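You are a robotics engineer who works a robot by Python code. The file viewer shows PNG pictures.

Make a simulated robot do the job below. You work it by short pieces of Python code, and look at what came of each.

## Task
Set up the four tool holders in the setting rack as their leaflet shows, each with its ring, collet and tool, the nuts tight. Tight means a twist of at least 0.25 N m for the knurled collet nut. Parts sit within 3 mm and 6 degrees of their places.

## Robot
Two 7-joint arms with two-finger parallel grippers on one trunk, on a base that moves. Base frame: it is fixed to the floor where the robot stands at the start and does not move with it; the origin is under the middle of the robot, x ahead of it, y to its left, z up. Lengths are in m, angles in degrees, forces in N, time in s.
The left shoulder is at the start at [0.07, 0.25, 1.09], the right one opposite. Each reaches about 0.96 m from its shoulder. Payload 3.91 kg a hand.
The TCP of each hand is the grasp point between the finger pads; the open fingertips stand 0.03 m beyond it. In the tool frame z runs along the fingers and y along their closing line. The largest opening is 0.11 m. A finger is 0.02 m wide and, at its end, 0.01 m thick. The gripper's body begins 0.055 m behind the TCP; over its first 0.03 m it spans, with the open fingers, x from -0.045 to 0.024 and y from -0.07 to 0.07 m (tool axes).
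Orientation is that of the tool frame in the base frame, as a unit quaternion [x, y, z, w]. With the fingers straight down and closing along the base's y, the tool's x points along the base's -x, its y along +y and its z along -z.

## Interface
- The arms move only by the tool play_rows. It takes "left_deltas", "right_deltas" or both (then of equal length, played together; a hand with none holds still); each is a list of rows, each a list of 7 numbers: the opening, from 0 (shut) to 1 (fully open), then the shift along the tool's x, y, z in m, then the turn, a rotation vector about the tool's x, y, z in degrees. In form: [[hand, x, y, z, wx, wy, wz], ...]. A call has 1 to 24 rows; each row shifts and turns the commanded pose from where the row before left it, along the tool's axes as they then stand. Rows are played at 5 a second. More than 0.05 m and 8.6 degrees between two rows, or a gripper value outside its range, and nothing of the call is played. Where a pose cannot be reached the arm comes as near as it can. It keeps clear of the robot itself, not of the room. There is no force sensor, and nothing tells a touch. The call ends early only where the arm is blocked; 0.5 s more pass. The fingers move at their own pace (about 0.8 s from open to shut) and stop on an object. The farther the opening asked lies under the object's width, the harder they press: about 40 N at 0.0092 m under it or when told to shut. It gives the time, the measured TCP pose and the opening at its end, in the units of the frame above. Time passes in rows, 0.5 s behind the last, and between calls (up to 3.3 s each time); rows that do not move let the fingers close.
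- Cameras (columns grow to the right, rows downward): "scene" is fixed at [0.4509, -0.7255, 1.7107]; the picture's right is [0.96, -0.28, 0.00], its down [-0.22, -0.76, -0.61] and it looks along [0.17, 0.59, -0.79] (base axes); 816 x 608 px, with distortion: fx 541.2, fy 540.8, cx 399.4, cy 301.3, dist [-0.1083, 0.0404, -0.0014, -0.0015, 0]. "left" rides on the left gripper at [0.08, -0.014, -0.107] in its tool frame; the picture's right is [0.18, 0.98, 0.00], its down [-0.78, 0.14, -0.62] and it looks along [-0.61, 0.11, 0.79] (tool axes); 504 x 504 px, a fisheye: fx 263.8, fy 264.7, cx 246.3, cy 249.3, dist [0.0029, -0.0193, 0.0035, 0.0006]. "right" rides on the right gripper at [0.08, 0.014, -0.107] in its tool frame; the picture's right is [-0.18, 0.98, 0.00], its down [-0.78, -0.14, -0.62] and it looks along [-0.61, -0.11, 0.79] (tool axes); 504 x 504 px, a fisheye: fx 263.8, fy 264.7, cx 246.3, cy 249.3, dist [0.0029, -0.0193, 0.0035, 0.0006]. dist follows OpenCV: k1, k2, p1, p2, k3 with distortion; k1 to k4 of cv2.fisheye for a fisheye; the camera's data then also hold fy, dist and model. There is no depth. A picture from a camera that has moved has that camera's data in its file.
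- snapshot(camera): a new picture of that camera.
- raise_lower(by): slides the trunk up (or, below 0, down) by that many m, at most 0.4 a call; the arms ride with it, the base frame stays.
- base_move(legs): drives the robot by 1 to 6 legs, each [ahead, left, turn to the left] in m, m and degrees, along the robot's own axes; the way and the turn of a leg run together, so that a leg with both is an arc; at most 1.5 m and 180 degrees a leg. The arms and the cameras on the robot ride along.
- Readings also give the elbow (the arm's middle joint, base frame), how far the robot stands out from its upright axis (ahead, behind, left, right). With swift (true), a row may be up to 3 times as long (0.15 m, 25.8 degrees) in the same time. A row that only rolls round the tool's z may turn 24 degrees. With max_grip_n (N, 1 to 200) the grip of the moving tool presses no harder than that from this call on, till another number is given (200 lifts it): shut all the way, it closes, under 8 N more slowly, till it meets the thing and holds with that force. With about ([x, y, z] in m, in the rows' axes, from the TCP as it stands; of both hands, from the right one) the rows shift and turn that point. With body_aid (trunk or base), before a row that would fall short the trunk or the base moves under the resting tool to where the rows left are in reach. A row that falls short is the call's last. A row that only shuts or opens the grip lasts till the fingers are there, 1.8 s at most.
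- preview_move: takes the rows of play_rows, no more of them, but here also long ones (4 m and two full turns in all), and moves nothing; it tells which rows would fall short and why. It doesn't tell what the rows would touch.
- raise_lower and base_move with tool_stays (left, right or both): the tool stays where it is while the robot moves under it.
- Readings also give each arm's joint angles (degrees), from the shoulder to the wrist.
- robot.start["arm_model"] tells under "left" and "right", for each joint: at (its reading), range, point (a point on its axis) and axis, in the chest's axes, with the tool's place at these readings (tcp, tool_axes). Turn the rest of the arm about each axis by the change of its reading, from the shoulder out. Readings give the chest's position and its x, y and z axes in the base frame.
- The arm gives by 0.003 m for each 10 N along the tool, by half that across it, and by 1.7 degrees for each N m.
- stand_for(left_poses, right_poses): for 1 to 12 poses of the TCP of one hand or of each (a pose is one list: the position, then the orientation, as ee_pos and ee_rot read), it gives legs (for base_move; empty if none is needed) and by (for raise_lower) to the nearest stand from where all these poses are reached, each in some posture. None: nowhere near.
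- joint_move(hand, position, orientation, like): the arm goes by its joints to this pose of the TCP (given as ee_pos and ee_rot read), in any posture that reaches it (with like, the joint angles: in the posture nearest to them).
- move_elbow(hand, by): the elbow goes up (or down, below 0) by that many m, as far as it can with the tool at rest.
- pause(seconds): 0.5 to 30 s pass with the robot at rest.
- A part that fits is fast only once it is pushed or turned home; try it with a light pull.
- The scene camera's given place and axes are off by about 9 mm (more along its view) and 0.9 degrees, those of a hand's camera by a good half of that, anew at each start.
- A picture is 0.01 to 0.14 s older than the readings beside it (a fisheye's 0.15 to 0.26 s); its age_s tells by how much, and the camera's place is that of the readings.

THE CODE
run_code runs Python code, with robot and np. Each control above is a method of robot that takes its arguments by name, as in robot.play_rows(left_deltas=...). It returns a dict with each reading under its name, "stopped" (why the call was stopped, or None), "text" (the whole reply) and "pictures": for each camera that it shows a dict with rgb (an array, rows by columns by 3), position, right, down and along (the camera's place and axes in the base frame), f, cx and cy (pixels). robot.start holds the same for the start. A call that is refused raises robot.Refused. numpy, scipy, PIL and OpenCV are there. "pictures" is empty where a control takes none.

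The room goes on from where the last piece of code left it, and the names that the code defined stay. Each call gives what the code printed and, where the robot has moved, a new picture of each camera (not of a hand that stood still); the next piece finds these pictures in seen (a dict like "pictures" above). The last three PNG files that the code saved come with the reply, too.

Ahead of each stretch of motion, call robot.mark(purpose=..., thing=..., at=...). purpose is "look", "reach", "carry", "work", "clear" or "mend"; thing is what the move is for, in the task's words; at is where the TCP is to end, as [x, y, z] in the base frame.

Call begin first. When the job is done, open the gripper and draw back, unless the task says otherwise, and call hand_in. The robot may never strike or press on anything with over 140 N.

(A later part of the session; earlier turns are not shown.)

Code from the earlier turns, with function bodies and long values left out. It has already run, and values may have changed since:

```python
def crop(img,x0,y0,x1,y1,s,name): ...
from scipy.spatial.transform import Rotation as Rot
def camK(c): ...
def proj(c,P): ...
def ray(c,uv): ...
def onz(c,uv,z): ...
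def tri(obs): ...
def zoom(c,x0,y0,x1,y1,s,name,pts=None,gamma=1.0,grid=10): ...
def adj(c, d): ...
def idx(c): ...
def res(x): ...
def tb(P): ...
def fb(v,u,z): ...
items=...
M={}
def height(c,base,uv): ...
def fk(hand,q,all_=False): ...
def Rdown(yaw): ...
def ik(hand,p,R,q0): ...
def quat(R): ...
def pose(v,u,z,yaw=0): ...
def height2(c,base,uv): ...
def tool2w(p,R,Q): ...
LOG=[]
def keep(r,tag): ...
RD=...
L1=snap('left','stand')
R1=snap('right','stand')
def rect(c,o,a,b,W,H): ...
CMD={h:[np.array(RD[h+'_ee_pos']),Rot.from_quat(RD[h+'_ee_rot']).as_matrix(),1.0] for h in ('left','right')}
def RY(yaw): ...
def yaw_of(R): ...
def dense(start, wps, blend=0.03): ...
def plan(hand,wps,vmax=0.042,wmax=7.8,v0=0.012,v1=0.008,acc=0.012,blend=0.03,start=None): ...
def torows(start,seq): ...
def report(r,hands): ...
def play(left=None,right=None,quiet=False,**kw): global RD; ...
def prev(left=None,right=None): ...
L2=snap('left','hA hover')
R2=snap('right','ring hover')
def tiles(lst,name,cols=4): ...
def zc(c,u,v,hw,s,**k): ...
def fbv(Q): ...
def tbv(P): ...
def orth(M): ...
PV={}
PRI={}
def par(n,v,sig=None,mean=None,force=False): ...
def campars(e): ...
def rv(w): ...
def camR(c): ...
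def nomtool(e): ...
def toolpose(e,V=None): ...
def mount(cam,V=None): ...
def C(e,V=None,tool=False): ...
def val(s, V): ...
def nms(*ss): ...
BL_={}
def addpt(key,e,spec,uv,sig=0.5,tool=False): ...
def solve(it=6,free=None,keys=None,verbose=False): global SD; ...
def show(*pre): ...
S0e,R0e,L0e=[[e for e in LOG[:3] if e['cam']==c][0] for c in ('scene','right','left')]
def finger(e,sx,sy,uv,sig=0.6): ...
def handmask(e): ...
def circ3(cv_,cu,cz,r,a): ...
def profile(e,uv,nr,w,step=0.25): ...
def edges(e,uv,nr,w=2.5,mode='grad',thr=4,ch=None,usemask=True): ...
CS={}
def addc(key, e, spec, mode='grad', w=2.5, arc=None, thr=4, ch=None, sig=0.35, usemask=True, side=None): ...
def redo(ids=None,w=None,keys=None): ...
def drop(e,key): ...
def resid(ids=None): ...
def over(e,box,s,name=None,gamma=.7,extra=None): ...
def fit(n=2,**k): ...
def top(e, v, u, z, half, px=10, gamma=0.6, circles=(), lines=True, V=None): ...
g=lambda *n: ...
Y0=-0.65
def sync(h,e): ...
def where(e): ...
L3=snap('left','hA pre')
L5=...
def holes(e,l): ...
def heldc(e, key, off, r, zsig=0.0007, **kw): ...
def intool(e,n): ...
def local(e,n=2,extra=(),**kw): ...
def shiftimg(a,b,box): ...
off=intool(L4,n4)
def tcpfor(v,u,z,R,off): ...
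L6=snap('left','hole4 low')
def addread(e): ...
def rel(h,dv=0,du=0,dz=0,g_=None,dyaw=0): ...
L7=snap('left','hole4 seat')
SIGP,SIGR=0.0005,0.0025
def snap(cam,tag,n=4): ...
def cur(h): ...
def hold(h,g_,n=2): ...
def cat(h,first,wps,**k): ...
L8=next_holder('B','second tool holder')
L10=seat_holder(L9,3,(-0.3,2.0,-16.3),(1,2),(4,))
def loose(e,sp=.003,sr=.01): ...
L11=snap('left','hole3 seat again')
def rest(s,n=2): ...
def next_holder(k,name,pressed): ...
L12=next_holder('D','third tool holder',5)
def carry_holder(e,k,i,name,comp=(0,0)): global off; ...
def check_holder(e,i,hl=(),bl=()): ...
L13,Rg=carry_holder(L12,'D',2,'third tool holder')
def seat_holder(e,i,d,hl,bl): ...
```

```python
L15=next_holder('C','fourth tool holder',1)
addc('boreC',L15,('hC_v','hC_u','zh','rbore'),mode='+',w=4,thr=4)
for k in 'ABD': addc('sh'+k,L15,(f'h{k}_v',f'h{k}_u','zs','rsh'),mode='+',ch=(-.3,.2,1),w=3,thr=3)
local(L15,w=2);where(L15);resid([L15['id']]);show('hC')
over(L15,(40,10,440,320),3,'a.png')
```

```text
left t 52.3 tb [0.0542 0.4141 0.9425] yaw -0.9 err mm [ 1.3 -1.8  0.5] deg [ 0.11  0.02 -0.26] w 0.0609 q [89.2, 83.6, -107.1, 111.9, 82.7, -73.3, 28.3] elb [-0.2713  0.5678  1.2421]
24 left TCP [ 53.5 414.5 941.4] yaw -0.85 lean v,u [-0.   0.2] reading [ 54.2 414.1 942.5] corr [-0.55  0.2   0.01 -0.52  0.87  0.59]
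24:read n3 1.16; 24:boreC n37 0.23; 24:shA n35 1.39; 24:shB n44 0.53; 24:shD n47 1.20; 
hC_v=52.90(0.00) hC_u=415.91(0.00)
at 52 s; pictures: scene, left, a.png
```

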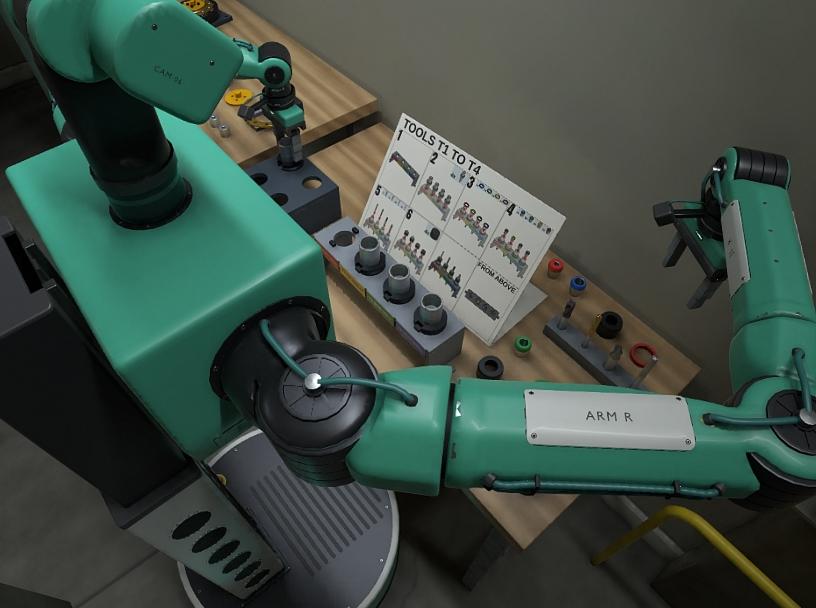

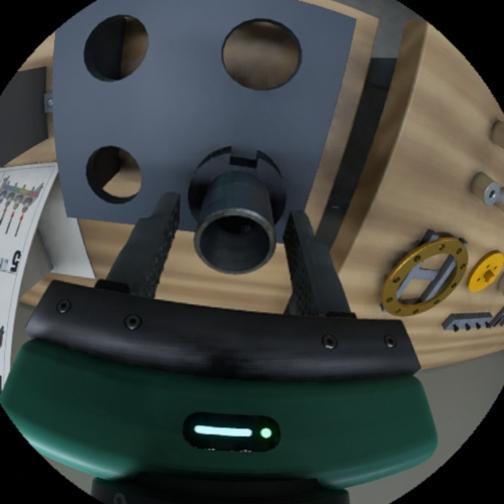

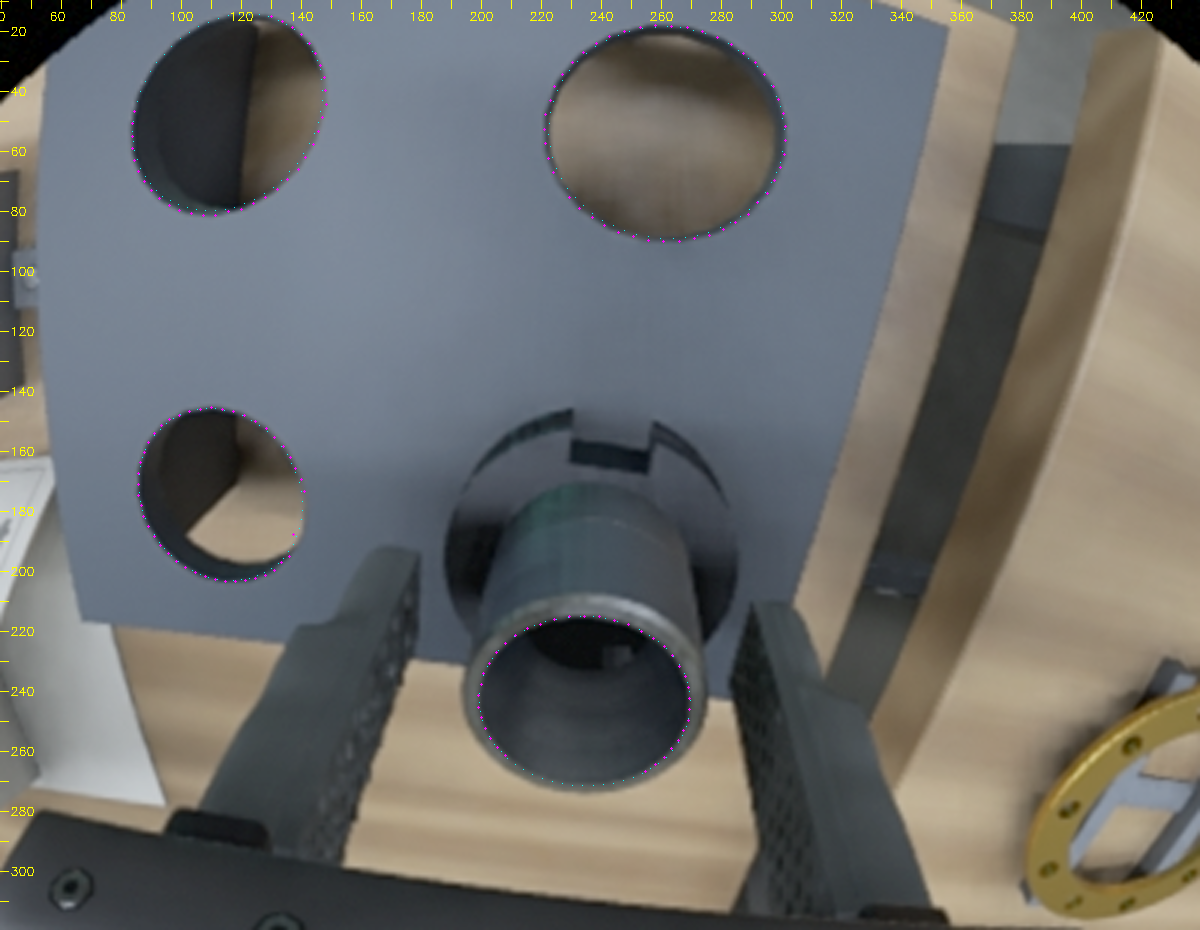

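```python
local(L15,w=2,extra=['rsh']);where(L15);show('rsh')
L16,Rg=carry_holder(L15,'C',1,'fourth tool holder',comp=(-0.8,0.3))
for k in 'A': addc('sh'+k,L16,(f'h{k}_v',f'h{k}_u','zs','rsh'),mode='+',ch=(-.3,.2,1),w=3,thr=3)
d=check_holder(L16,1,(),(2,))
```

```text
24 left TCP [ 53.3 414.5 941.9] yaw -0.99 lean v,u [0.03 0.17] reading [ 54.2 414.1 942.5] corr [-0.77  0.15  0.47 -0.9   0.13 -1.86]
rsh=22.84(0.04)
left t 53.2 tb [0.0528 0.4153 0.9421] yaw -0.9 err mm [ 0.4 -0.6  0.2] deg [-0.17 -0.04  0.09] w 0.0399 q [89.2, 83.8, -107.0, 111.8, 82.8, -73.3, 28.0] elb [-0.2708  0.5666  1.2412]
off [0.3041 0.0123 1.9736]
left t 57.6 tb [0.0059 0.1365 0.9581] yaw -0.9 err mm [ 1.8 -0.5  0.2] deg [-0.05 -0.01  0.09] w 0.0399 q [89.0, 54.2, -107.3, 132.5, 76.7, -77.3, 78.9] elb [-0.082   0.4861  1.2354]
26 left TCP [  6.6 136.  958. ] yaw -0.77 lean v,u [0.08 0.2 ] reading [  5.9 136.5 958.1] corr [ 0.63  0.45  0.26 -1.08 -1.61  1.41]
26:read n3 0.23; 26:shA n48 0.18; 26:rb2 n48 0.10; 26:heldb n20 0.12; 
to go [ -1.7453   0.6813 -15.9163]
at 58 s; pictures: scene, left, a.png
```

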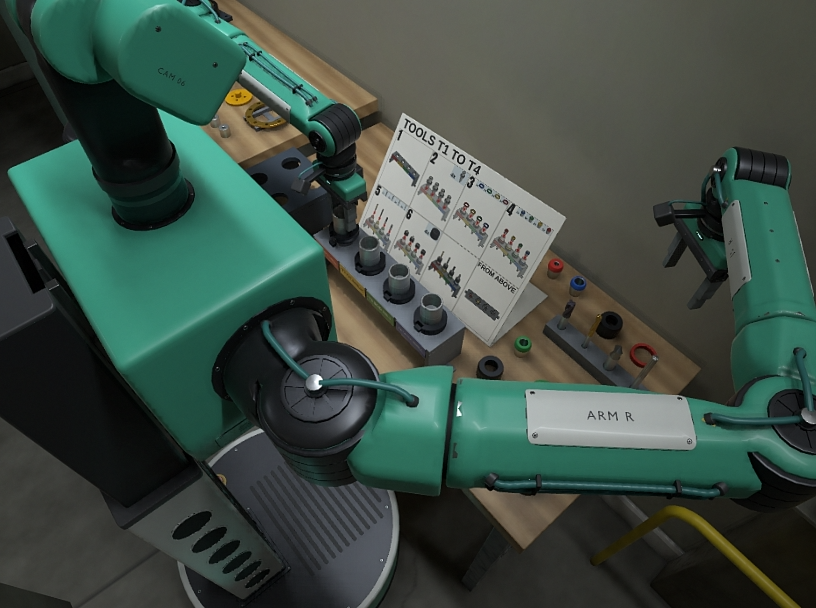

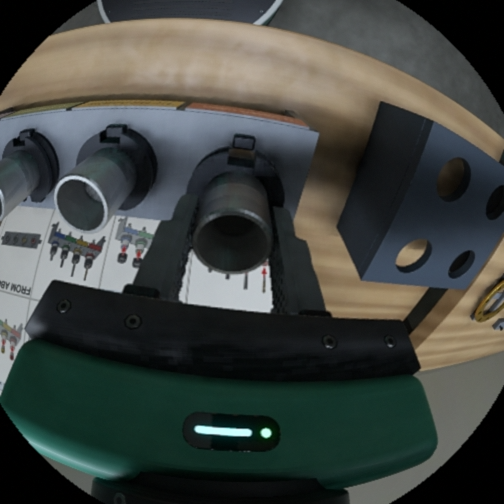

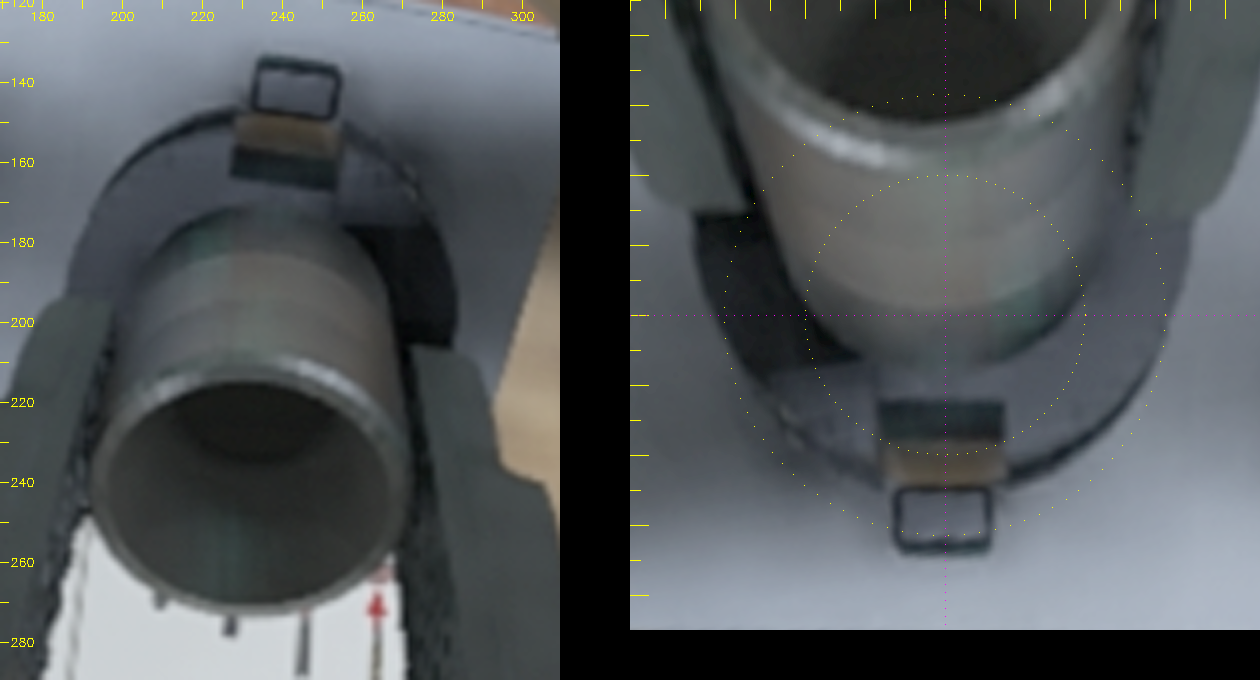

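```python
L17=seat_holder(L16,1,(-1.3,0.6,-16.5),(),(2,))
```

```text
left t 58.9 tb [0.006  0.1374 0.9423] yaw -1.0 err mm [ 3.1 -0.2  3.9] deg [-0.15 -0.15 -0.02] w 0.0399 q [87.0, 54.1, -108.0, 131.8, 74.4, -76.1, 78.8] elb [-0.0829  0.4874  1.2265]
27 left TCP [  5.4 137.  942.1] yaw -0.84 lean v,u [0.19 0.02] reading [  6.  137.4 942.3] corr [ 0.62  0.33  0.06 -0.22  0.27  0.49]
27:read n3 0.48; 27:rb2 n48 0.11; 27:heldb n21 0.14; 
H27b_v=5.11(0.28) H27b_u=136.98(0.20) H27b_z=940.14(0.28)
hole1_v=4.64(0.00) hole1_u=136.74(0.00)
zh=939.90(0.00) zh2=939.04(0.00)
at 59 s; pictures: scene, left, a.png
```

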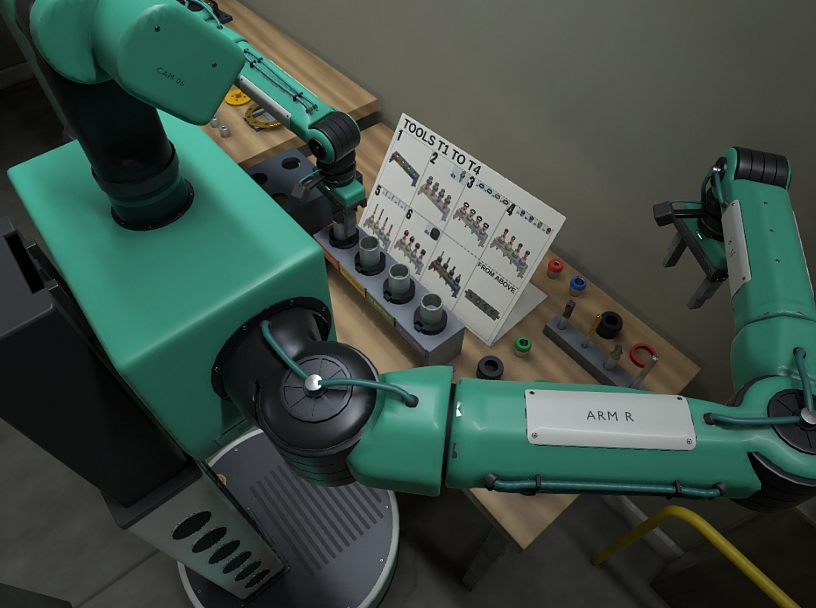

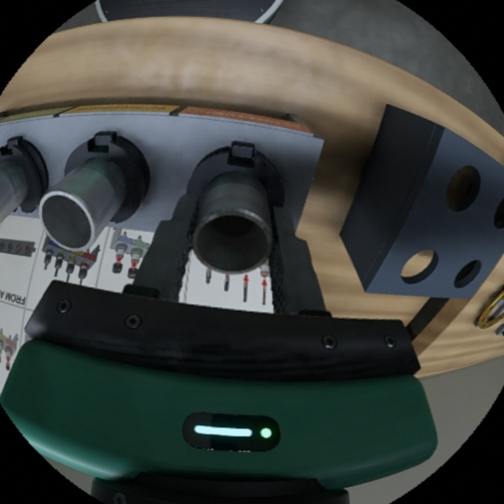

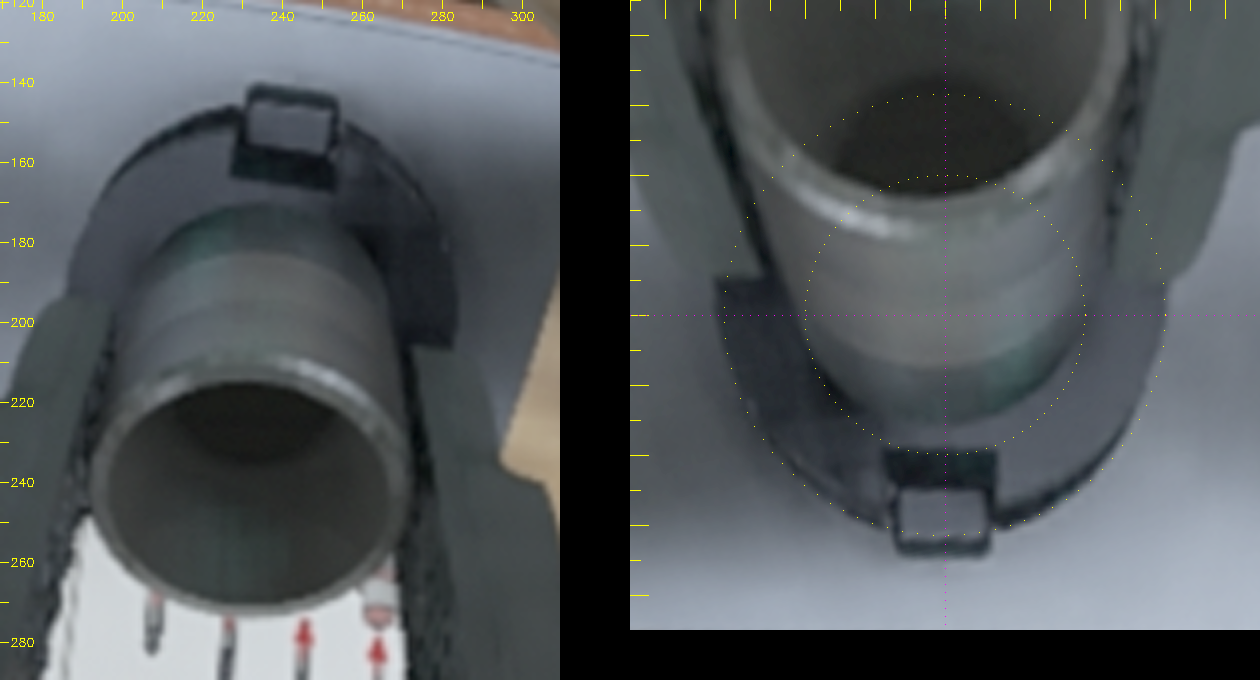

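```python
par('rringi',.0212);PV['zring']=.7865
CH={'R':(1,-.7,-.3),'Y':(.5,.5,-1),'G':(-.9,1,-.1),'B':(-1,0,1)}
def ringobs(e,k,w=2,**kw):
    a=addc(f'ring{k}o',e,(f'ring{k}_v',f'ring{k}_u','zring','rringo'),mode='-',ch=CH[k],w=w,side=('far',85),**kw)
    b=addc(f'ring{k}i',e,(f'ring{k}_v',f'ring{k}_u','zring','rringi'),mode='+',ch=CH[k],w=w,side=('near',85),**kw)
    return a,b
for e,l in ((S0e,'RYGB'),(R1,'RYGB'),(R2,'RGB'),(L5,'YGB'),(L6,'YGB'),(L7,'YG')):
    for k in l: ringobs(e,k)
for k in list(BL_):
    if k[1].startswith('pring'): BL_.pop(k)
par('znut',.812);par('rnuto',.0245);par('rnuti',.0128)
for k in ('nut1','nut2','nut3','nut4'):
    q=tbv(onz(C(S0e),items[k][0],PV['znut']))[0];par(k+'_v',q[0]);par(k+'_u',q[1])
par('zcol',.816);par('rcol',.0165)
for k in 'GRB':
    q=tbv(onz(C(S0e),items['col'+k][0],PV['zcol']))[0];par(f'col{k}_v',q[0]);par(f'col{k}_u',q[1])
q=tbv(onz(C(R2),(439.5,62),PV['zcol']))[0];par('colY_v',q[0]);par('colY_u',q[1])
for k,l in {'nut1':[(S0e,(490.5,365.2)),(R1,(230.8,138.6)),(L5,(149.5,158))],'nut2':[(S0e,(509,423.8)),(R1,(178.6,123.7))],'nut3':[(S0e,(530,475)),(R1,(138.8,117.6))],'nut4':[(S0e,(611,319.8)),(R1,(220,239.7)),(R2,(311.3,125.7))]}.items():
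    for e,uv in l: addpt('p'+k,e,(k+'_v',k+'_u','znut'),uv,.7)
for k,l in {'colG':[(S0e,(523,341.5)),(R1,(235.3,174.2)),(L5,(145.5,210.5))],'colR':[(S0e,(555.8,263)),(R2,(408.7,82.7))],'colB':[(S0e,(578.5,280.7)),(R2,(378.3,101.5)),(R1,(259.8,243.6))],'colY':[(R2,(439.5,62))]}.items():
    for e,uv in l: addpt('p'+k,e,(k+'_v',k+'_u','zcol'),uv,.7)
par('zblk',.808)
for k,l,t in (('tEnd',[(S0e,(561,325.3)),(R2,(304,52.3)),(R1,(234,208))],[(S0e,(570.5,302.5)),(R2,(319.5,47.8)),(R1,(232.3,225))]),
            ('tDrill',[(S0e,(584,345)),(R2,(269.5,77)),(R1,(210.6,212))],[(S0e,(598.5,315.5)),(R2,(279,76.5)),(R1,(206,234.5))]),
            ('tCham',[(S0e,(608.3,365.3)),(R1,(188.7,215.5))],[(S0e,(618.5,346.5)),(R2,(233.3,107.3))]),
            ('tReam',[(S0e,(632.8,386.7)),(R2,(204,129.3)),(R1,(167.5,219))],[(S0e,(654.5,357.3)),(R2,(188.5,150.3))])):
    q=tb(M[k]);par(k+'_v',q[0]);par(k+'_u',q[1]);par(k+'_z',.88)
    for e,uv in l: addpt('p'+k,e,(k+'_v',k+'_u','zblk'),uv,.8)
    for e,uv in t: addpt('t'+k,e,(k+'_v',k+'_u',k+'_z'),uv,1)
par('zt',.778,force=True);par('tFR_v',-.13);par('tFR_u',-.52);par('tBR_v',.39);par('tBR_u',-.52);par('lb_v',.29);par('lb_u',-.2)
addpt('tFR',S0e,('tFR_v','tFR_u','zt'),(524,549),1);addpt('tFR',R1,('tFR_v','tFR_u','zt'),(108.7,94),1)
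for e,uv in ((S0e,(701,369)),(R1,(169.3,262.5)),(R2,(245.5,218.7))): addpt('tBR',e,('tBR_v','tBR_u','zt'),uv,.8)
fit(2);show('mright','z','ring','rring','nut','col','t','leaf');resid([0,4,7])
over(R2,(120,0,470,230),4,'a.png')
over(L5,(20,60,200,240),6,'b.png')
```

```text
mright0=4.30(0.29) mright1=-1.12(0.29) mright2=-0.91(0.90) mright3=5.51(1.39) mright4=-4.47(1.53) mright5=-2.30(0.98)
zr=877.11(0.81) zh=939.40(0.78) zt=771.06(3.21) zs=877.26(0.82) zl=1043.17(1.24) zring=786.59(1.02) zfl=894.00(0.00) zh2=939.04(0.00) znut=809.00(1.86) zcol=816.08(2.16) zblk=809.09(1.59)
ringY_v=-25.46(0.50) ringY_u=-271.34(0.30) ringG_v=102.61(0.60) ringG_u=-350.63(0.41) ringB_v=98.16(0.63) ringB_u=-461.50(0.55) ringR_v=325.24(0.84) ringR_u=-430.42(0.61)
rringo=26.65(0.10) rringi=20.40(0.08)
nut1_v=55.03(1.09) nut1_u=-252.59(0.81) nut2_v=-4.95(1.28) nut2_u=-358.62(1.05) nut3_v=-45.65(1.26) nut3_u=-446.65(1.08) nut4_v=322.20(1.35) nut4_u=-339.26(0.91)
colG_v=138.20(1.43) colG_u=-259.01(0.87) colR_v=346.54(1.58) colR_u=-168.04(1.42) colB_v=345.84(1.54) colB_u=-232.33(1.06) colY_v=343.20(1.61) colY_u=-89.93(2.27)
tEnd_v=230.42(0.98) tEnd_u=-281.18(0.79) tEnd_z=887.79(2.62) tDrill_v=230.47(0.97) tDrill_u=-341.04(0.73) tDrill_z=909.69(2.69) tCham_v=229.09(1.19) tCham_u=-400.71(0.91) tCham_z=877.49(3.35) tReam_v=228.90(0.97) tReam_u=-461.49(0.87) tReam_z=917.93(2.48) tFR_v=-130.10(1.67) tFR_u=-522.63(1.52) tBR_v=399.72(2.38) tBR_u=-529.42(1.51)
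leafTL_v=228.96(1.26) leafTL_u=215.07(0.88) leafTR_v=249.37(1.12) leafTR_u=-204.11(0.88)
4:f1-1 n2 0.69; 4:f-1-1 n2 0.61; 4:f11 n2 0.57; 4:f-11 n2 0.46; 7:f1-1 n2 0.80; 7:f11 n2 0.49; 7:f-11 n2 1.15; 4:screw0 n2 0.50; 4:screw1 n2 0.16; 4:screw2 n2 0.40; 4:screw3 n2 0.29; 0:phole1 n2 0.18; 0:phole2 n2 0.18; 0:phole3 n2 0.05; 0:phole4 n2 0.19; 0:phA n2 0.10; 0:phB n2 0.18; 0:phC n2 0.17; 0:pboxc n2 0.09; 0:prackc n2 0.08; 0:prackc2 n2 0.35; 0:pleafTL n2 0.43; 0:pleafTR n2 0.34; 4:pleafTR n2 0.07; 0:hole1 n21 0.26; 0:hole2 n23 0.18; 0:hole3 n26 0.18; 0:hole4 n26 0.27; 4:hole1 n23 0.15; 4:hole2 n25 0.18; 4:hole3 n27 0.23; 4:hole4 n29 0.22; 4:rimB n9 0.27; 0:ringRo n11 0.03; 0:ringRi n9 0.17; 0:ringYo n16 0.11; 0:ringYi n12 0.13; 0:ringGo n15 0.09; 0:ringGi n12 0.14; 0:ringBo n16 0.06; 0:ringBi n12 0.07; 4:ringRo n9 0.18; 4:ringRi n7 0.53; 4:ringYo n13 0.16; 4:ringYi n10 0.24; 4:ringGo n12 0.13; 4:ringGi n9 0.29; 4:ringBo n11 0.12; 4:ringBi n8 0.27; 7:ringRo n19 0.15; 7:ringRi n14 0.15; 7:ringGo n20 0.10; 7:ringGi n15 0.17; 7:ringBo n19 0.21; 7:ringBi n15 0.14; 0:pnut1 n2 0.40; 4:pnut1 n2 0.29; 0:pnut2 n2 0.16; 4:pnut2 n2 0.19; 0:pnut3 n2 0.20; 4:pnut3 n2 0.29; 0:pnut4 n2 0.15; 4:pnut4 n2 1.12; 7:pnut4 n2 0.15; 0:pcolG n2 0.42; 4:pcolG n2 0.12; 0:pcolR n2 0.14; 7:pcolR n2 0.09; 0:pcolB n2 0.05; 7:pcolB n2 0.25; 4:pcolB n2 0.50; 7:pcolY n2 0.00; 0:ptEnd n2 0.43; 7:ptEnd n2 0.48; 4:ptEnd n2 0.41; 0:ttEnd n2 0.24; 7:ttEnd n2 0.31; 4:ttEnd n2 0.24; 0:ptDrill n2 0.13; 7:ptDrill n2 0.77; 4:ptDrill n2 0.32; 0:ttDrill n2 0.39; 7:ttDrill n2 0.36; 4:ttDrill n2 0.30; 0:ptCham n2 0.67; 4:ptCham n2 0.18; 0:ttCham n2 0.31; 7:ttCham n2 0.16; 0:ptReam n2 0.20; 7:ptReam n2 0.01; 4:ptReam n2 0.41; 0:ttReam n2 0.04; 7:ttReam n2 0.04; 0:tFR n2 0.02; 4:tFR n2 0.04; 0:tBR n2 0.11; 4:tBR n2 0.16; 7:tBR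 n2 0.03;
at 59 s; pictures: a.png, b.png
```

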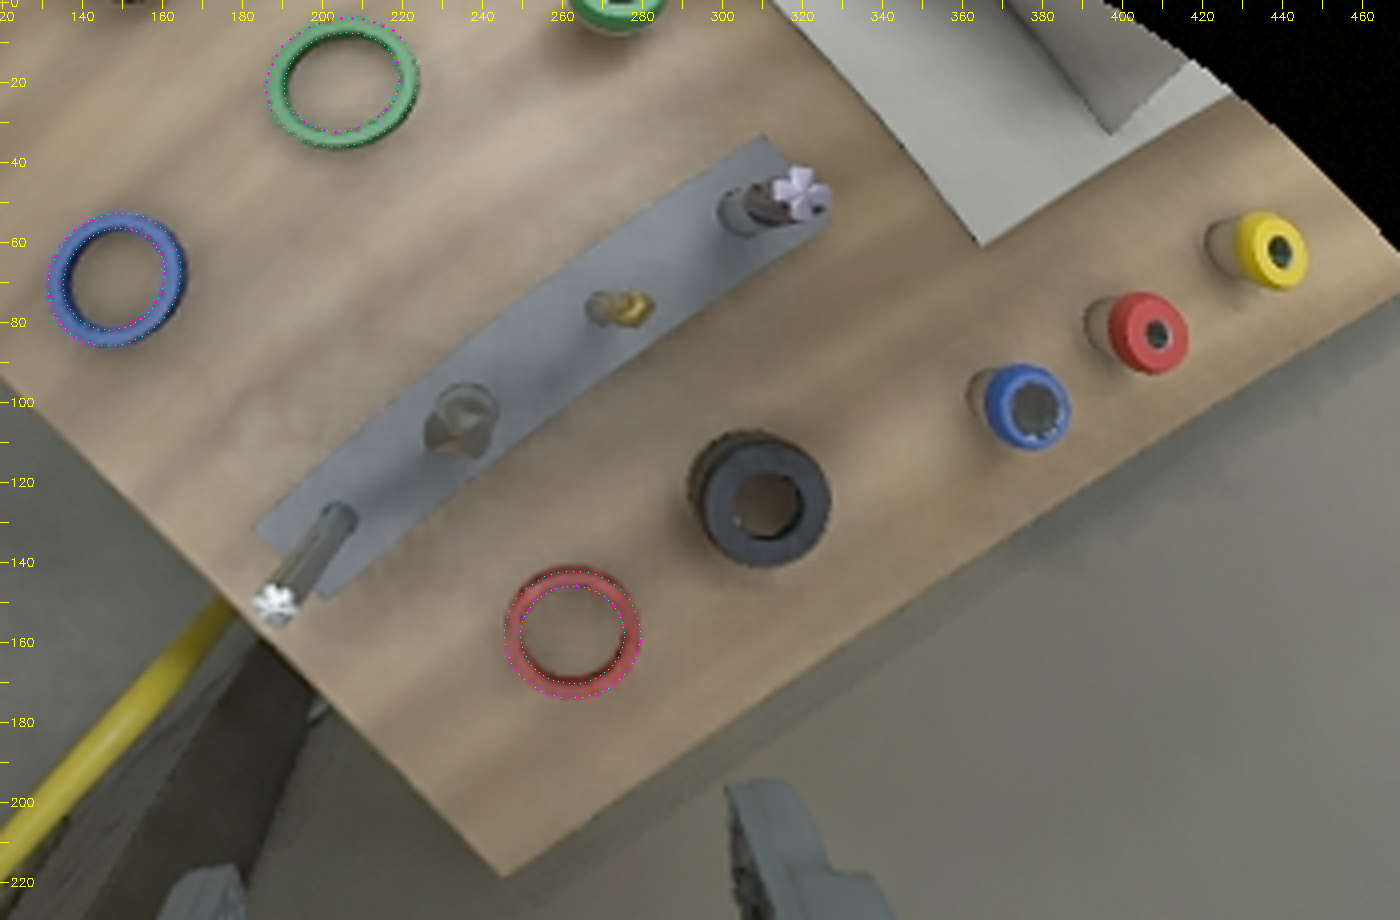

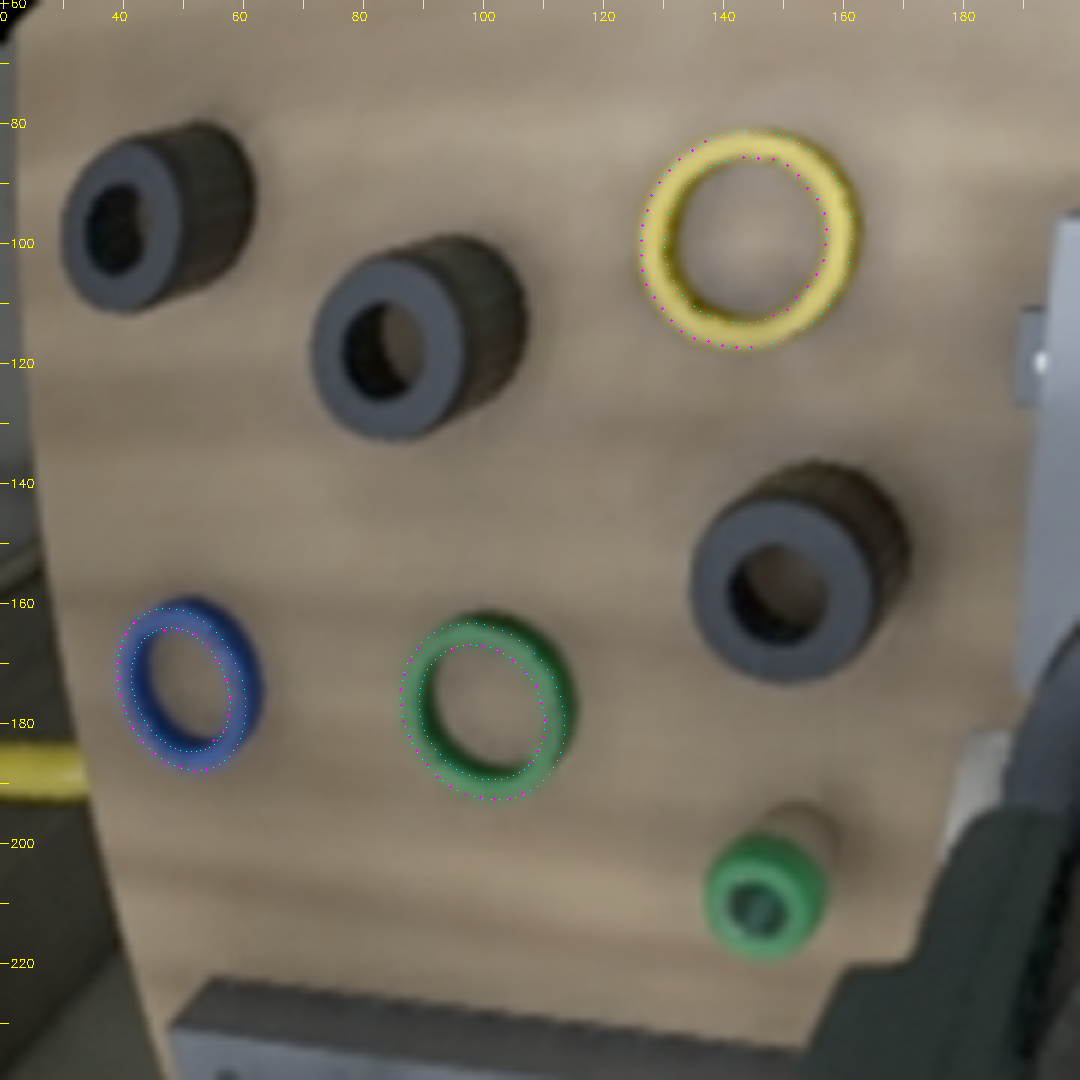

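```python
for e,uv in ((L3,(114.5,209)),(L2,(137,183)),(L8,(109.5,136.5)),(L0e,(150,142))): addpt('rackfoot',e,('rackc_v','rackc_u','zt'),uv,.7)
addpt('boxfoot',R0e,('boxc_v','boxc_u','zt'),(414.7,202.7),.7);addpt('boxfoot',S0e,('boxc_v','boxc_u','zt'),(341,217),.7)
solve(4);show('zt','zr','zring')
print('leaf',tbv(onz(C(S0e),(490,345.5),.779)),tbv(onz(C(R2),(365,60.5),.779)),tbv(onz(C(L8),(127.5,164),.779)))
print('block',tbv(onz(C(R2),[(183,131),(200.5,149),(310,33)],.809)))
def boxpts(x0,x1,y0,y1,z0,z1,d=.008):
    ax=[np.linspace(a,b,max(2,int(abs(b-a)/d)+1)) for a,b in ((x0,x1),(y0,y1),(z0,z1))]
    G=np.array(np.meshgrid(*ax,indexing='ij')).reshape(3,-1).T
    m=np.zeros(len(G),bool)
    for i in range(3): m|=np.isclose(G[:,i],ax[i][0])|np.isclose(G[:,i],ax[i][-1])
    return G[m]
def handpts(w,hand='right'):
    o={}
    o['finger']=np.vstack([boxpts(-.01,.01,s*w/2,s*(w/2+.01),.005,.03,.005) for s in (1,-1)]+[boxpts(-.011,.011,s*w/2,s*(w/2+.018),-.055,.005) for s in (1,-1)])
    o['body']=np.vstack([boxpts(-.024,.024,-.068,.068,-.115,-.055),boxpts(-.045,-.024,-.04,.04,-.115,-.075)])
    a=np.linspace(0,6.28,24);o['wrist']=np.vstack([np.c_[r_*np.cos(a),r_*np.sin(a),z+0*a] for z,r_ in [(-.12,.04),(-.14,.04),(-.16,.05),(-.18,.06),(-.2,.06),(-.22,.05)]])
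    y=.016 if hand=='right' else -.016
    o['cam']=boxpts(.068,.11,y-.018,y+.018,-.138,-.093)
    return o
GONE=set()
def obstacles():
    ob={}
    def cyl(v,u,r_,z0,z1): return lambda Q:np.linalg.norm(np.maximum(np.c_[np.hypot(Q[:,0]-v,Q[:,1]-u)-r_,np.maximum(Q[:,2]-z1,z0-Q[:,2])],0),axis=1)
    def box(v0,v1,u0,u1,z0,z1): return lambda Q:np.linalg.norm(np.maximum(np.maximum(Q-[v1,u1,z1],[v0,u0,z0]-Q),0),axis=1)
    for k in 'RYGB':
        ob['ring'+k]=cyl(*g(f'ring{k}_v',f'ring{k}_u'),.027,.777,.787);ob['col'+k]=cyl(*g(f'col{k}_v',f'col{k}_u'),.017,.777,.818)
    for i in (1,2,3,4):
        ob[f'nut{i}']=cyl(*g(f'nut{i}_v',f'nut{i}_u'),.025,.777,.81);ob[f'holder{i}']=cyl(*g(f'hole{i}_v',f'hole{i}_u'),.025,.877,HT[i])
    for k,r_ in (('tEnd',.008),('tDrill',.005),('tCham',.011),('tReam',.006)): ob[k]=cyl(*g(k+'_v',k+'_u'),r_,.78,PV[k+'_z']+.003)
    ob['block']=box(.21,.25,-.487,-.256,.777,.809);ob['rack']=box(-.045,.05,-.185,.188,.777,.886);ob['stand']=box(-.08,.092,.277,.466,.777,.878)
    ob['wall']=lambda Q:np.maximum(.42-Q[:,0],0)
    A=np.array([PV['leafTR_v'],PV['leafTR_u'],PV['zl']]);B=np.array([PV['leafTL_v'],PV['leafTL_u'],PV['zl']]);Cc=np.array([.094,-.213,.779])
    a=B-A;la=np.linalg.norm(a);a/=la;b=Cc-A;b-=a*(a@b);lb=np.linalg.norm(b);b/=lb;n=np.cross(a,b)
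    ob['leaflet']=lambda Q:np.linalg.norm(np.maximum(np.c_[np.abs((Q-A)@a-la/2)-la/2,np.abs((Q-A)@b-lb/2)-lb/2,np.abs((Q-A)@n)-.003],0),axis=1)
    return {k:f for k,f in ob.items() if k not in GONE}
HT={i:.94 for i in (1,2,3,4)}
def chestT(r=None):
    r=r or RD;return np.array(r['chest position']),orth(np.array(r['chest axes']).T)
def clearance(p,R,w,skip=(),hand='right',arm=False,top=3):
    ob=obstacles();res=[]
    hp={k:tbv(p+Q@R.T) for k,Q in handpts(w,hand).items()}
    for k,Q in hp.items():
        for n,f in ob.items():
            if n not in skip: res.append((round(f(Q).min()*1000),k,n))
    if arm:
        cp,cR=chestT();q,er=ik(hand,cR.T@(p-cp),cR.T@R,np.array(RD[hand+'_joint angles']));J=fk(hand,q,True)[2]
        Q=tbv(cp+(J[3]+np.linspace(0,1,30)[:,None]*(J[5]-J[3]))@cR.T)
        for n,f in ob.items(): res.append((round((f(Q).min()-.052)*1000),'forearm',n))
        return sorted(res)[:top],np.round(q).tolist(),round(er,1)
    return sorted(res)[:top]
for k in 'RYGB':
    for yaw in (0,-30,-45,-60,-75,-90):
        print(k,yaw,clearance(fb(*g(f'ring{k}_v',f'ring{k}_u'),.809),RY(yaw),.07,skip=('ring'+k,),arm=True))
```

```text
zt=779.15(1.31)
zr=877.08(0.81) zring=786.88(1.01)
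zring=786.88(1.01)
leaf [[ 0.1037 -0.2101  0.779 ]] [[ 0.2915 -0.2004  0.779 ]] [[0.081  0.2068 0.779 ]]
block [[ 0.2092 -0.4856  0.809 ]
 [ 0.2471 -0.4862  0.809 ]
 [ 0.2115 -0.2566  0.809 ]]
R 0 ([(13, 'finger', 'nut4'), (21, 'cam', 'tCham'), (23, 'cam', 'tReam')], [72.0, 34.0, -97.0, 54.0, -92.0, 68.0, -159.0], np.float64(0.0))
R -30 ([(12, 'cam', 'tDrill'), (19, 'finger', 'nut4'), (23, 'cam', 'tCham')], [72.0, 34.0, -97.0, 54.0, -92.0, 68.0, -129.0], np.float64(0.0))
R -45 ([(15, 'cam', 'tDrill'), (25, 'body', 'tReam'), (30, 'body', 'wall')], [72.0, 34.0, -96.0, 54.0, -92.0, 68.0, -114.0], np.float64(0.0))
R -60 ([(24, 'body', 'wall'), (24, 'finger', 'block'), (25, 'body', 'tReam')], [72.0, 34.0, -96.0, 54.0, -93.0, 68.0, -99.0], np.float64(0.0))
R -75 ([(21, 'finger', 'block'), (23, 'body', 'tCham'), (23, 'body', 'wall')], [72.0, 34.0, -96.0, 54.0, -93.0, 68.0, -84.0], np.float64(0.0))
R -90 ([(18, 'body', 'tCham'), (22, 'finger', 'block'), (23, 'body', 'tReam')], [72.0, 34.0, -96.0, 54.0, -93.0, 68.0, -69.0], np.float64(0.0))
Y 0 ([(11, 'finger', 'nut2'), (18, 'body', 'rack'), (33, 'finger', 'rack')], [65.0, 49.0, -107.0, 125.0, -125.0, 72.0, -96.0], np.float64(0.0))
Y -30 ([(15, 'body', 'rack'), (24, 'finger', 'nut1'), (27, 'finger', 'nut2')], [61.0, 50.0, -102.0, 125.0, -126.0, 74.0, -68.0], np.float64(0.0))
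Y -45 ([(12, 'finger', 'nut1'), (21, 'body', 'rack'), (21, 'cam', 'rack')], [59.0, 50.0, -100.0, 125.0, -126.0, 76.0, -54.0], np.float64(0.0))
Y -60 ([(4, 'finger', 'nut1'), (16, 'cam', 'rack'), (32, 'body', 'rack')], [57.0, 50.0, -97.0, 125.0, -127.0, 77.0, -39.0], np.float64(0.0))
Y -75 ([(5, 'finger', 'nut1'), (7, 'cam', 'holder4'), (16, 'cam', 'rack')], [55.0, 50.0, -95.0, 125.0, -127.0, 78.0, -25.0], np.float64(0.0))
Y -90 ([(3, 'cam', 'holder4'), (4, 'finger', 'nut1'), (16, 'cam', 'rack')], [53.0, 50.0, -92.0, 125.0, -128.0, 79.0, -11.0], np.float64(0.0))
G 0 ([(29, 'finger', 'colG'), (33, 'finger', 'nut1'), (35, 'finger', 'ringB')], [72.0, 52.0, -105.0, 106.0, -111.0, 66.0, -120.0], np.float64(0.0))
G -30 ([(27, 'finger', 'colG'), (38, 'finger', 'ringB'), (48, 'body', 'colG')], [69.0, 52.0, -102.0, 106.0, -111.0, 67.0, -91.0], np.float64(0.0))
G -45 ([(30, 'finger', 'colG'), (41, 'finger', 'nut2'), (46, 'finger', 'ringB')], [68.0, 52.0, -100.0, 106.0, -112.0, 68.0, -76.0], np.float64(0.0))
G -60 ([(32, 'finger', 'nut2'), (39, 'finger', 'colG'), (51, 'body', 'colG')], [67.0, 53.0, -99.0, 106.0, -112.0, 68.0, -61.0], np.float64(0.0))
G -75 ([(29, 'finger', 'nut2'), (51, 'finger', 'colG'), (53, 'body', 'tDrill')], [66.0, 53.0, -97.0, 106.0, -113.0, 69.0, -47.0], np.float64(0.0))
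G -90 ([(30, 'finger', 'nut2'), (39, 'cam', 'leaflet'), (53, 'body', 'tCham')], [64.0, 53.0, -96.0, 106.0, -113.0, 70.0, -32.0], np.float64(0.0))
B 0 ([(35, 'finger', 'ringG'), (77, 'body', 'tCham'), (79, 'body', 'ringG')], [73.0, 63.0, -106.0, 103.0, -107.0, 61.0, -135.0], np.float64(0.0))
B -30 ([(38, 'finger', 'ringG'), (66, 'body', 'tCham'), (67, 'body', 'tReam')], [71.0, 64.0, -104.0, 103.0, -107.0, 62.0, -105.0], np.float64(0.0))
B -45 ([(46, 'finger', 'ringG'), (61, 'body', 'tCham'), (65, 'body', 'tReam')], [70.0, 64.0, -103.0, 103.0, -107.0, 62.0, -90.0], np.float64(0.0))
B -60 ([(55, 'body', 'tReam'), (58, 'finger', 'ringG'), (61, 'finger', 'block')], [69.0, 64.0, -102.0, 103.0, -107.0, 63.0, -75.0], np.float64(0.0))
B -75 ([(53, 'body', 'tReam'), (58, 'finger', 'block'), (63, 'body', 'tCham')], [69.0, 64.0, -101.0, 103.0, -108.0, 63.0, -60.0], np.float64(0.0))
B -90 ([(57, 'body', 'tReam'), (59, 'finger', 'block'), (62, 'body', 'tCham')], [68.0, 64.0, -100.0, 103.0, -108.0, 64.0, -45.0], np.float64(0.0))
at 59 s; pictures: none, as the robot has not moved
```

```python
def Rt(R,ax,deg): return R@Rot.from_euler(ax,deg,degrees=True).as_matrix()
c=cur('left')
RP=Rt(RY(-80),'y',-33)
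first=[rel('left',dz=3,g_=.3),rel('left',dz=3,g_=.55),rel('left',dz=4,g_=.55)]
sl_=cat('left',first,[(fb(c[0],c[1],1.02),RY(Y0),.6),(fb(-.05,.32,1.05),RP,1.0)],blend=.03)
v_,u_=g('ringR_v','ringR_u')
sync('right',R2)
sr_=plan('right',[(fb(v_,u_,.98),RY(-65),.66),(fb(v_,u_,.87),RY(-65),.66)],v1=.006)
prev(sl_,sr_)
print([clearance(p,R,.073,skip=('ringR',),top=1) for p,R,_ in sr_])
robot.mark(purpose='clear',thing='fourth tool holder',at=list(fb(-.05,.32,1.05)))
play(left=sl_[:7],quiet=True)
robot.mark(purpose='reach',thing='red ring',at=list(fb(v_,u_,.809)))
r=play(left=rest(sl_[7:]),right=rest(sr_))
R3=snap('right','ringR hover');LP=snap('left','park')
ringobs(R3,'R',w=3);local(R3);where(R3)
over(R3,(100,60,460,320),3,'a.png')
zoom(LP,130,150,370,330,5,'b.png',gamma=.7)
```

```text
left 19 every row is in reach
right 10 every row is in reach
[[(85, 'wrist', 'wall')], [(78, 'body', 'wall')], [(64, 'body', 'wall')], [(49, 'body', 'wall')], [(35, 'body', 'wall')], [(25, 'body', 'wall')], [(23, 'body', 'wall')], [(23, 'body', 'wall')], [(23, 'body', 'wall')], [(23, 'body', 'wall')]]
left t 65.5 tb [-0.0488  0.321   1.0505] yaw -79.8 err mm [1.2 1.  0.5] deg [-0.19 -0.17  0.27] w 0.1099 q [94.9, 104.4, -99.9, 130.2, 114.1, -68.3, -60.4] elb [-0.4121  0.5631  1.2308]
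right t 65.5 tb [ 0.3245 -0.4298  0.869 ] yaw -65.0 err mm [-0.5  0.5 -1. ] deg [ 0.4   0.09 -0.04] w 0.073 q [77.3, 38.3, -95.8, 61.3, -92.0, 72.9, -90.9] elb [-0.0109 -0.562   1.1678]
28 right TCP [ 326.9 -430.2  869.3] yaw -64.97 lean v,u [0.12 0.39] reading [ 324.5 -429.8  869. ] corr [-0.19 -0.1  -1.24  1.94 -0.34 -0.03]
at 66 s; pictures: scene, right, left, a.png, b.png
```

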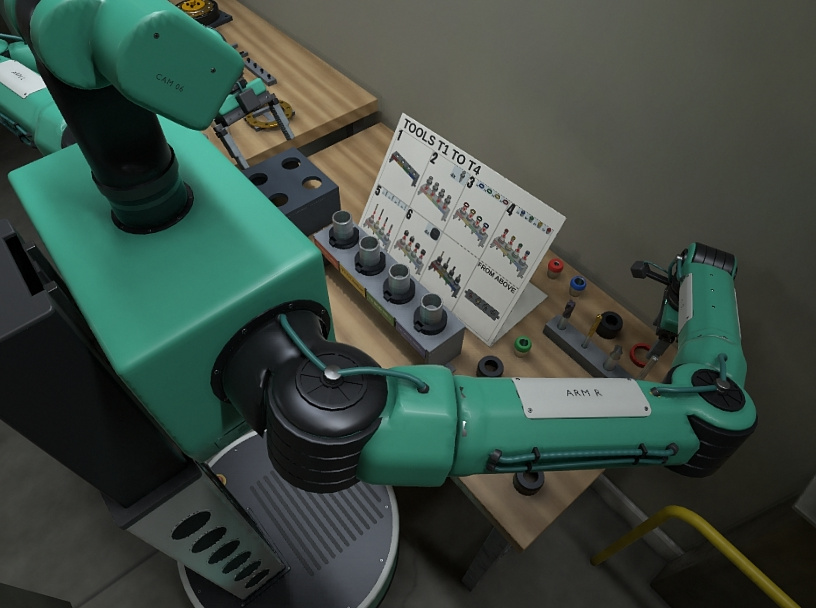

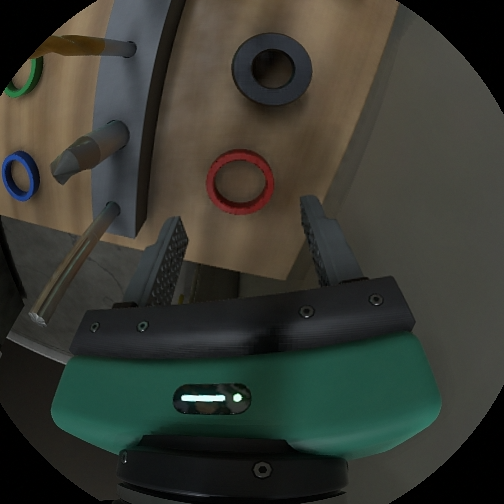

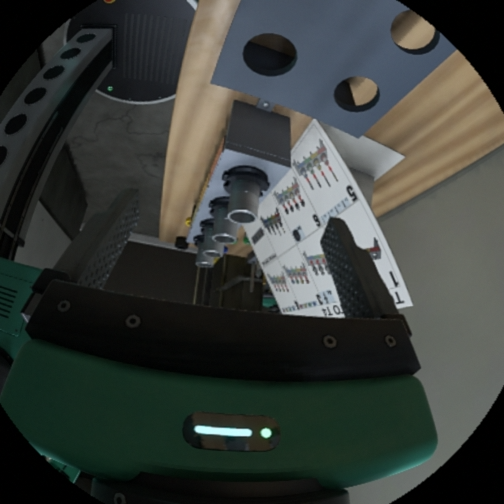

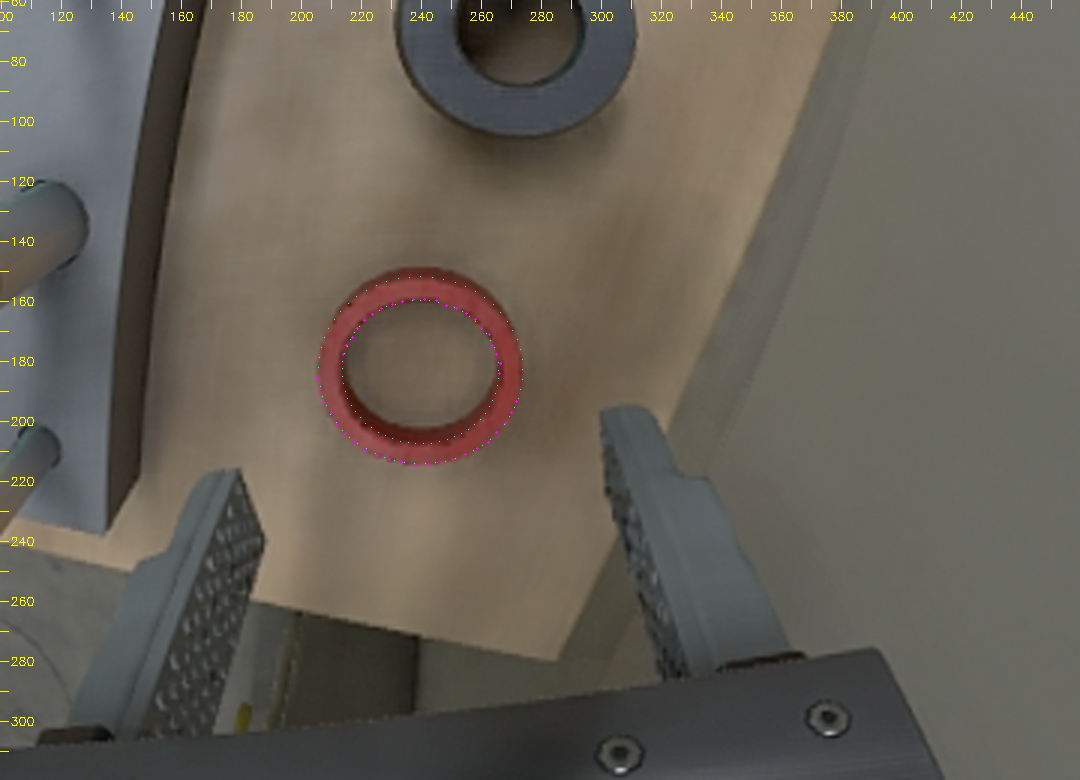

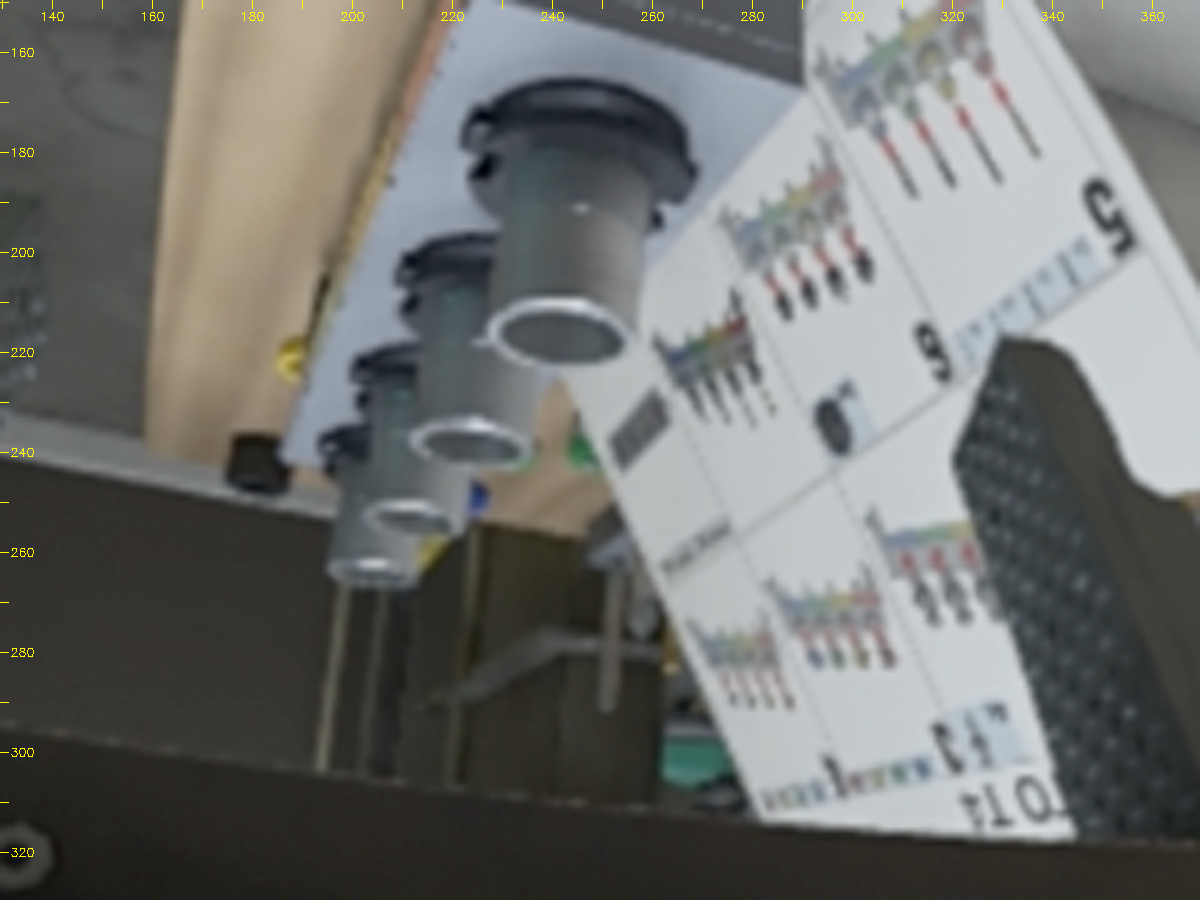

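```python
def nutobs(e,k,w=2.5):
    addc(k+'o',e,(k+'_v',k+'_u','znut','rnuto'),mode='+',ch=(1,0,-.6),w=w,side=('far',80),thr=3)
    addc(k+'i',e,(k+'_v',k+'_u','znut','rnuti'),mode='+',ch=(-.6,0,1),w=w,thr=2.5)
def ringbot(e,k,w=2): addc(f'ring{k}b',e,(f'ring{k}_v',f'ring{k}_u','zt','rringo'),mode='grad',w=w,side=('near',60))
for e,l in ((R3,(4,)),(R2,(4,)),(R1,(1,2,3)),(L5,(1,2,3)),(L6,(1,2)),(S0e,(1,2,3))):
    for i in l: nutobs(e,f'nut{i}',3.5)
for k in list(BL_):
    if k[1].startswith('pnut'): BL_.pop(k)
ringbot(R3,'R');ringbot(L6,'G');ringbot(L6,'B');ringbot(L5,'B')
ringobs(R3,'B',w=3)
addpt('tBR',R3,('tBR_v','tBR_u','zt'),(284.7,279.7),.8)
finger(R3,1,-1,(179.5,215.3));finger(R3,-1,-1,(188,240.7));finger(R3,1,1,(299.3,196))
for j in (1,2,3,4): addc(f'rim{j}',LP,(f'hole{j}_v',f'hole{j}_u','zh','rrim'),mode='ridge',w=2,thr=12)
fit(2,w=2);show('mright','z','ring','rring','nut','rnut');resid([R3['id'],LP['id']]);where(R3);where(LP)
over(R3,(0,20,340,300),4,'a.png')
```

```text
mright0=4.42(0.24) mright1=-0.86(0.27) mright2=-2.56(0.50) mright3=5.33(1.27) mright4=-5.27(1.31) mright5=-2.31(0.92)
zr=878.55(0.49) zh=940.88(0.46) zt=778.97(0.62) zs=878.71(0.53) zl=1044.58(1.08) zring=789.43(0.61) zfl=894.00(0.00) zh2=939.04(0.00) znut=811.43(0.59) zcol=818.52(1.99) zblk=811.40(1.41)
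ringY_v=-26.31(0.28) ringY_u=-271.36(0.24) ringG_v=101.55(0.32) ringG_u=-350.46(0.29) ringB_v=97.18(0.35) ringB_u=-461.09(0.37) ringR_v=323.67(0.40) ringR_u=-429.77(0.39)
rringo=26.50(0.07) rringi=20.48(0.06)
nut1_v=55.14(0.30) nut1_u=-253.07(0.23) nut2_v=-5.03(0.31) nut2_u=-358.59(0.30) nut3_v=-45.72(0.35) nut3_u=-446.54(0.36) nut4_v=322.03(0.39) nut4_u=-339.34(0.33)
rnuto=23.20(0.07) rnuti=12.95(0.05)
28:read n3 0.62; 29:read n3 0.66; 28:ringRo n22 0.19; 28:ringRi n22 0.28; 28:nut4o n21 0.63; 28:nut4i n48 0.40; 28:ringRb n16 0.23; 28:ringBo n17 0.21; 28:ringBi n18 0.29; 28:tBR n2 0.37; 28:f1-1 n2 0.22; 28:f-1-1 n2 0.66; 28:f11 n2 0.35; 29:rim1 n25 0.61; 29:rim2 n20 0.36; 29:rim3 n16 0.42; 29:rim4 n13 0.42; 
28 right TCP [ 326.  -430.1  869.4] yaw -65.05 lean v,u [0.01 0.13] reading [ 324.5 -429.8  869. ] corr [-1.03 -0.38 -1.1  -3.01 -0.23 -1.42]
29 left TCP [ -49.3  320.5 1050.1] yaw -79.67 lean v,u [  5.74 -30.75] reading [ -48.8  321.  1050.5] corr [ 0.25  1.   -0.3   0.58  0.96  2.69]
at 66 s; pictures: a.png
```

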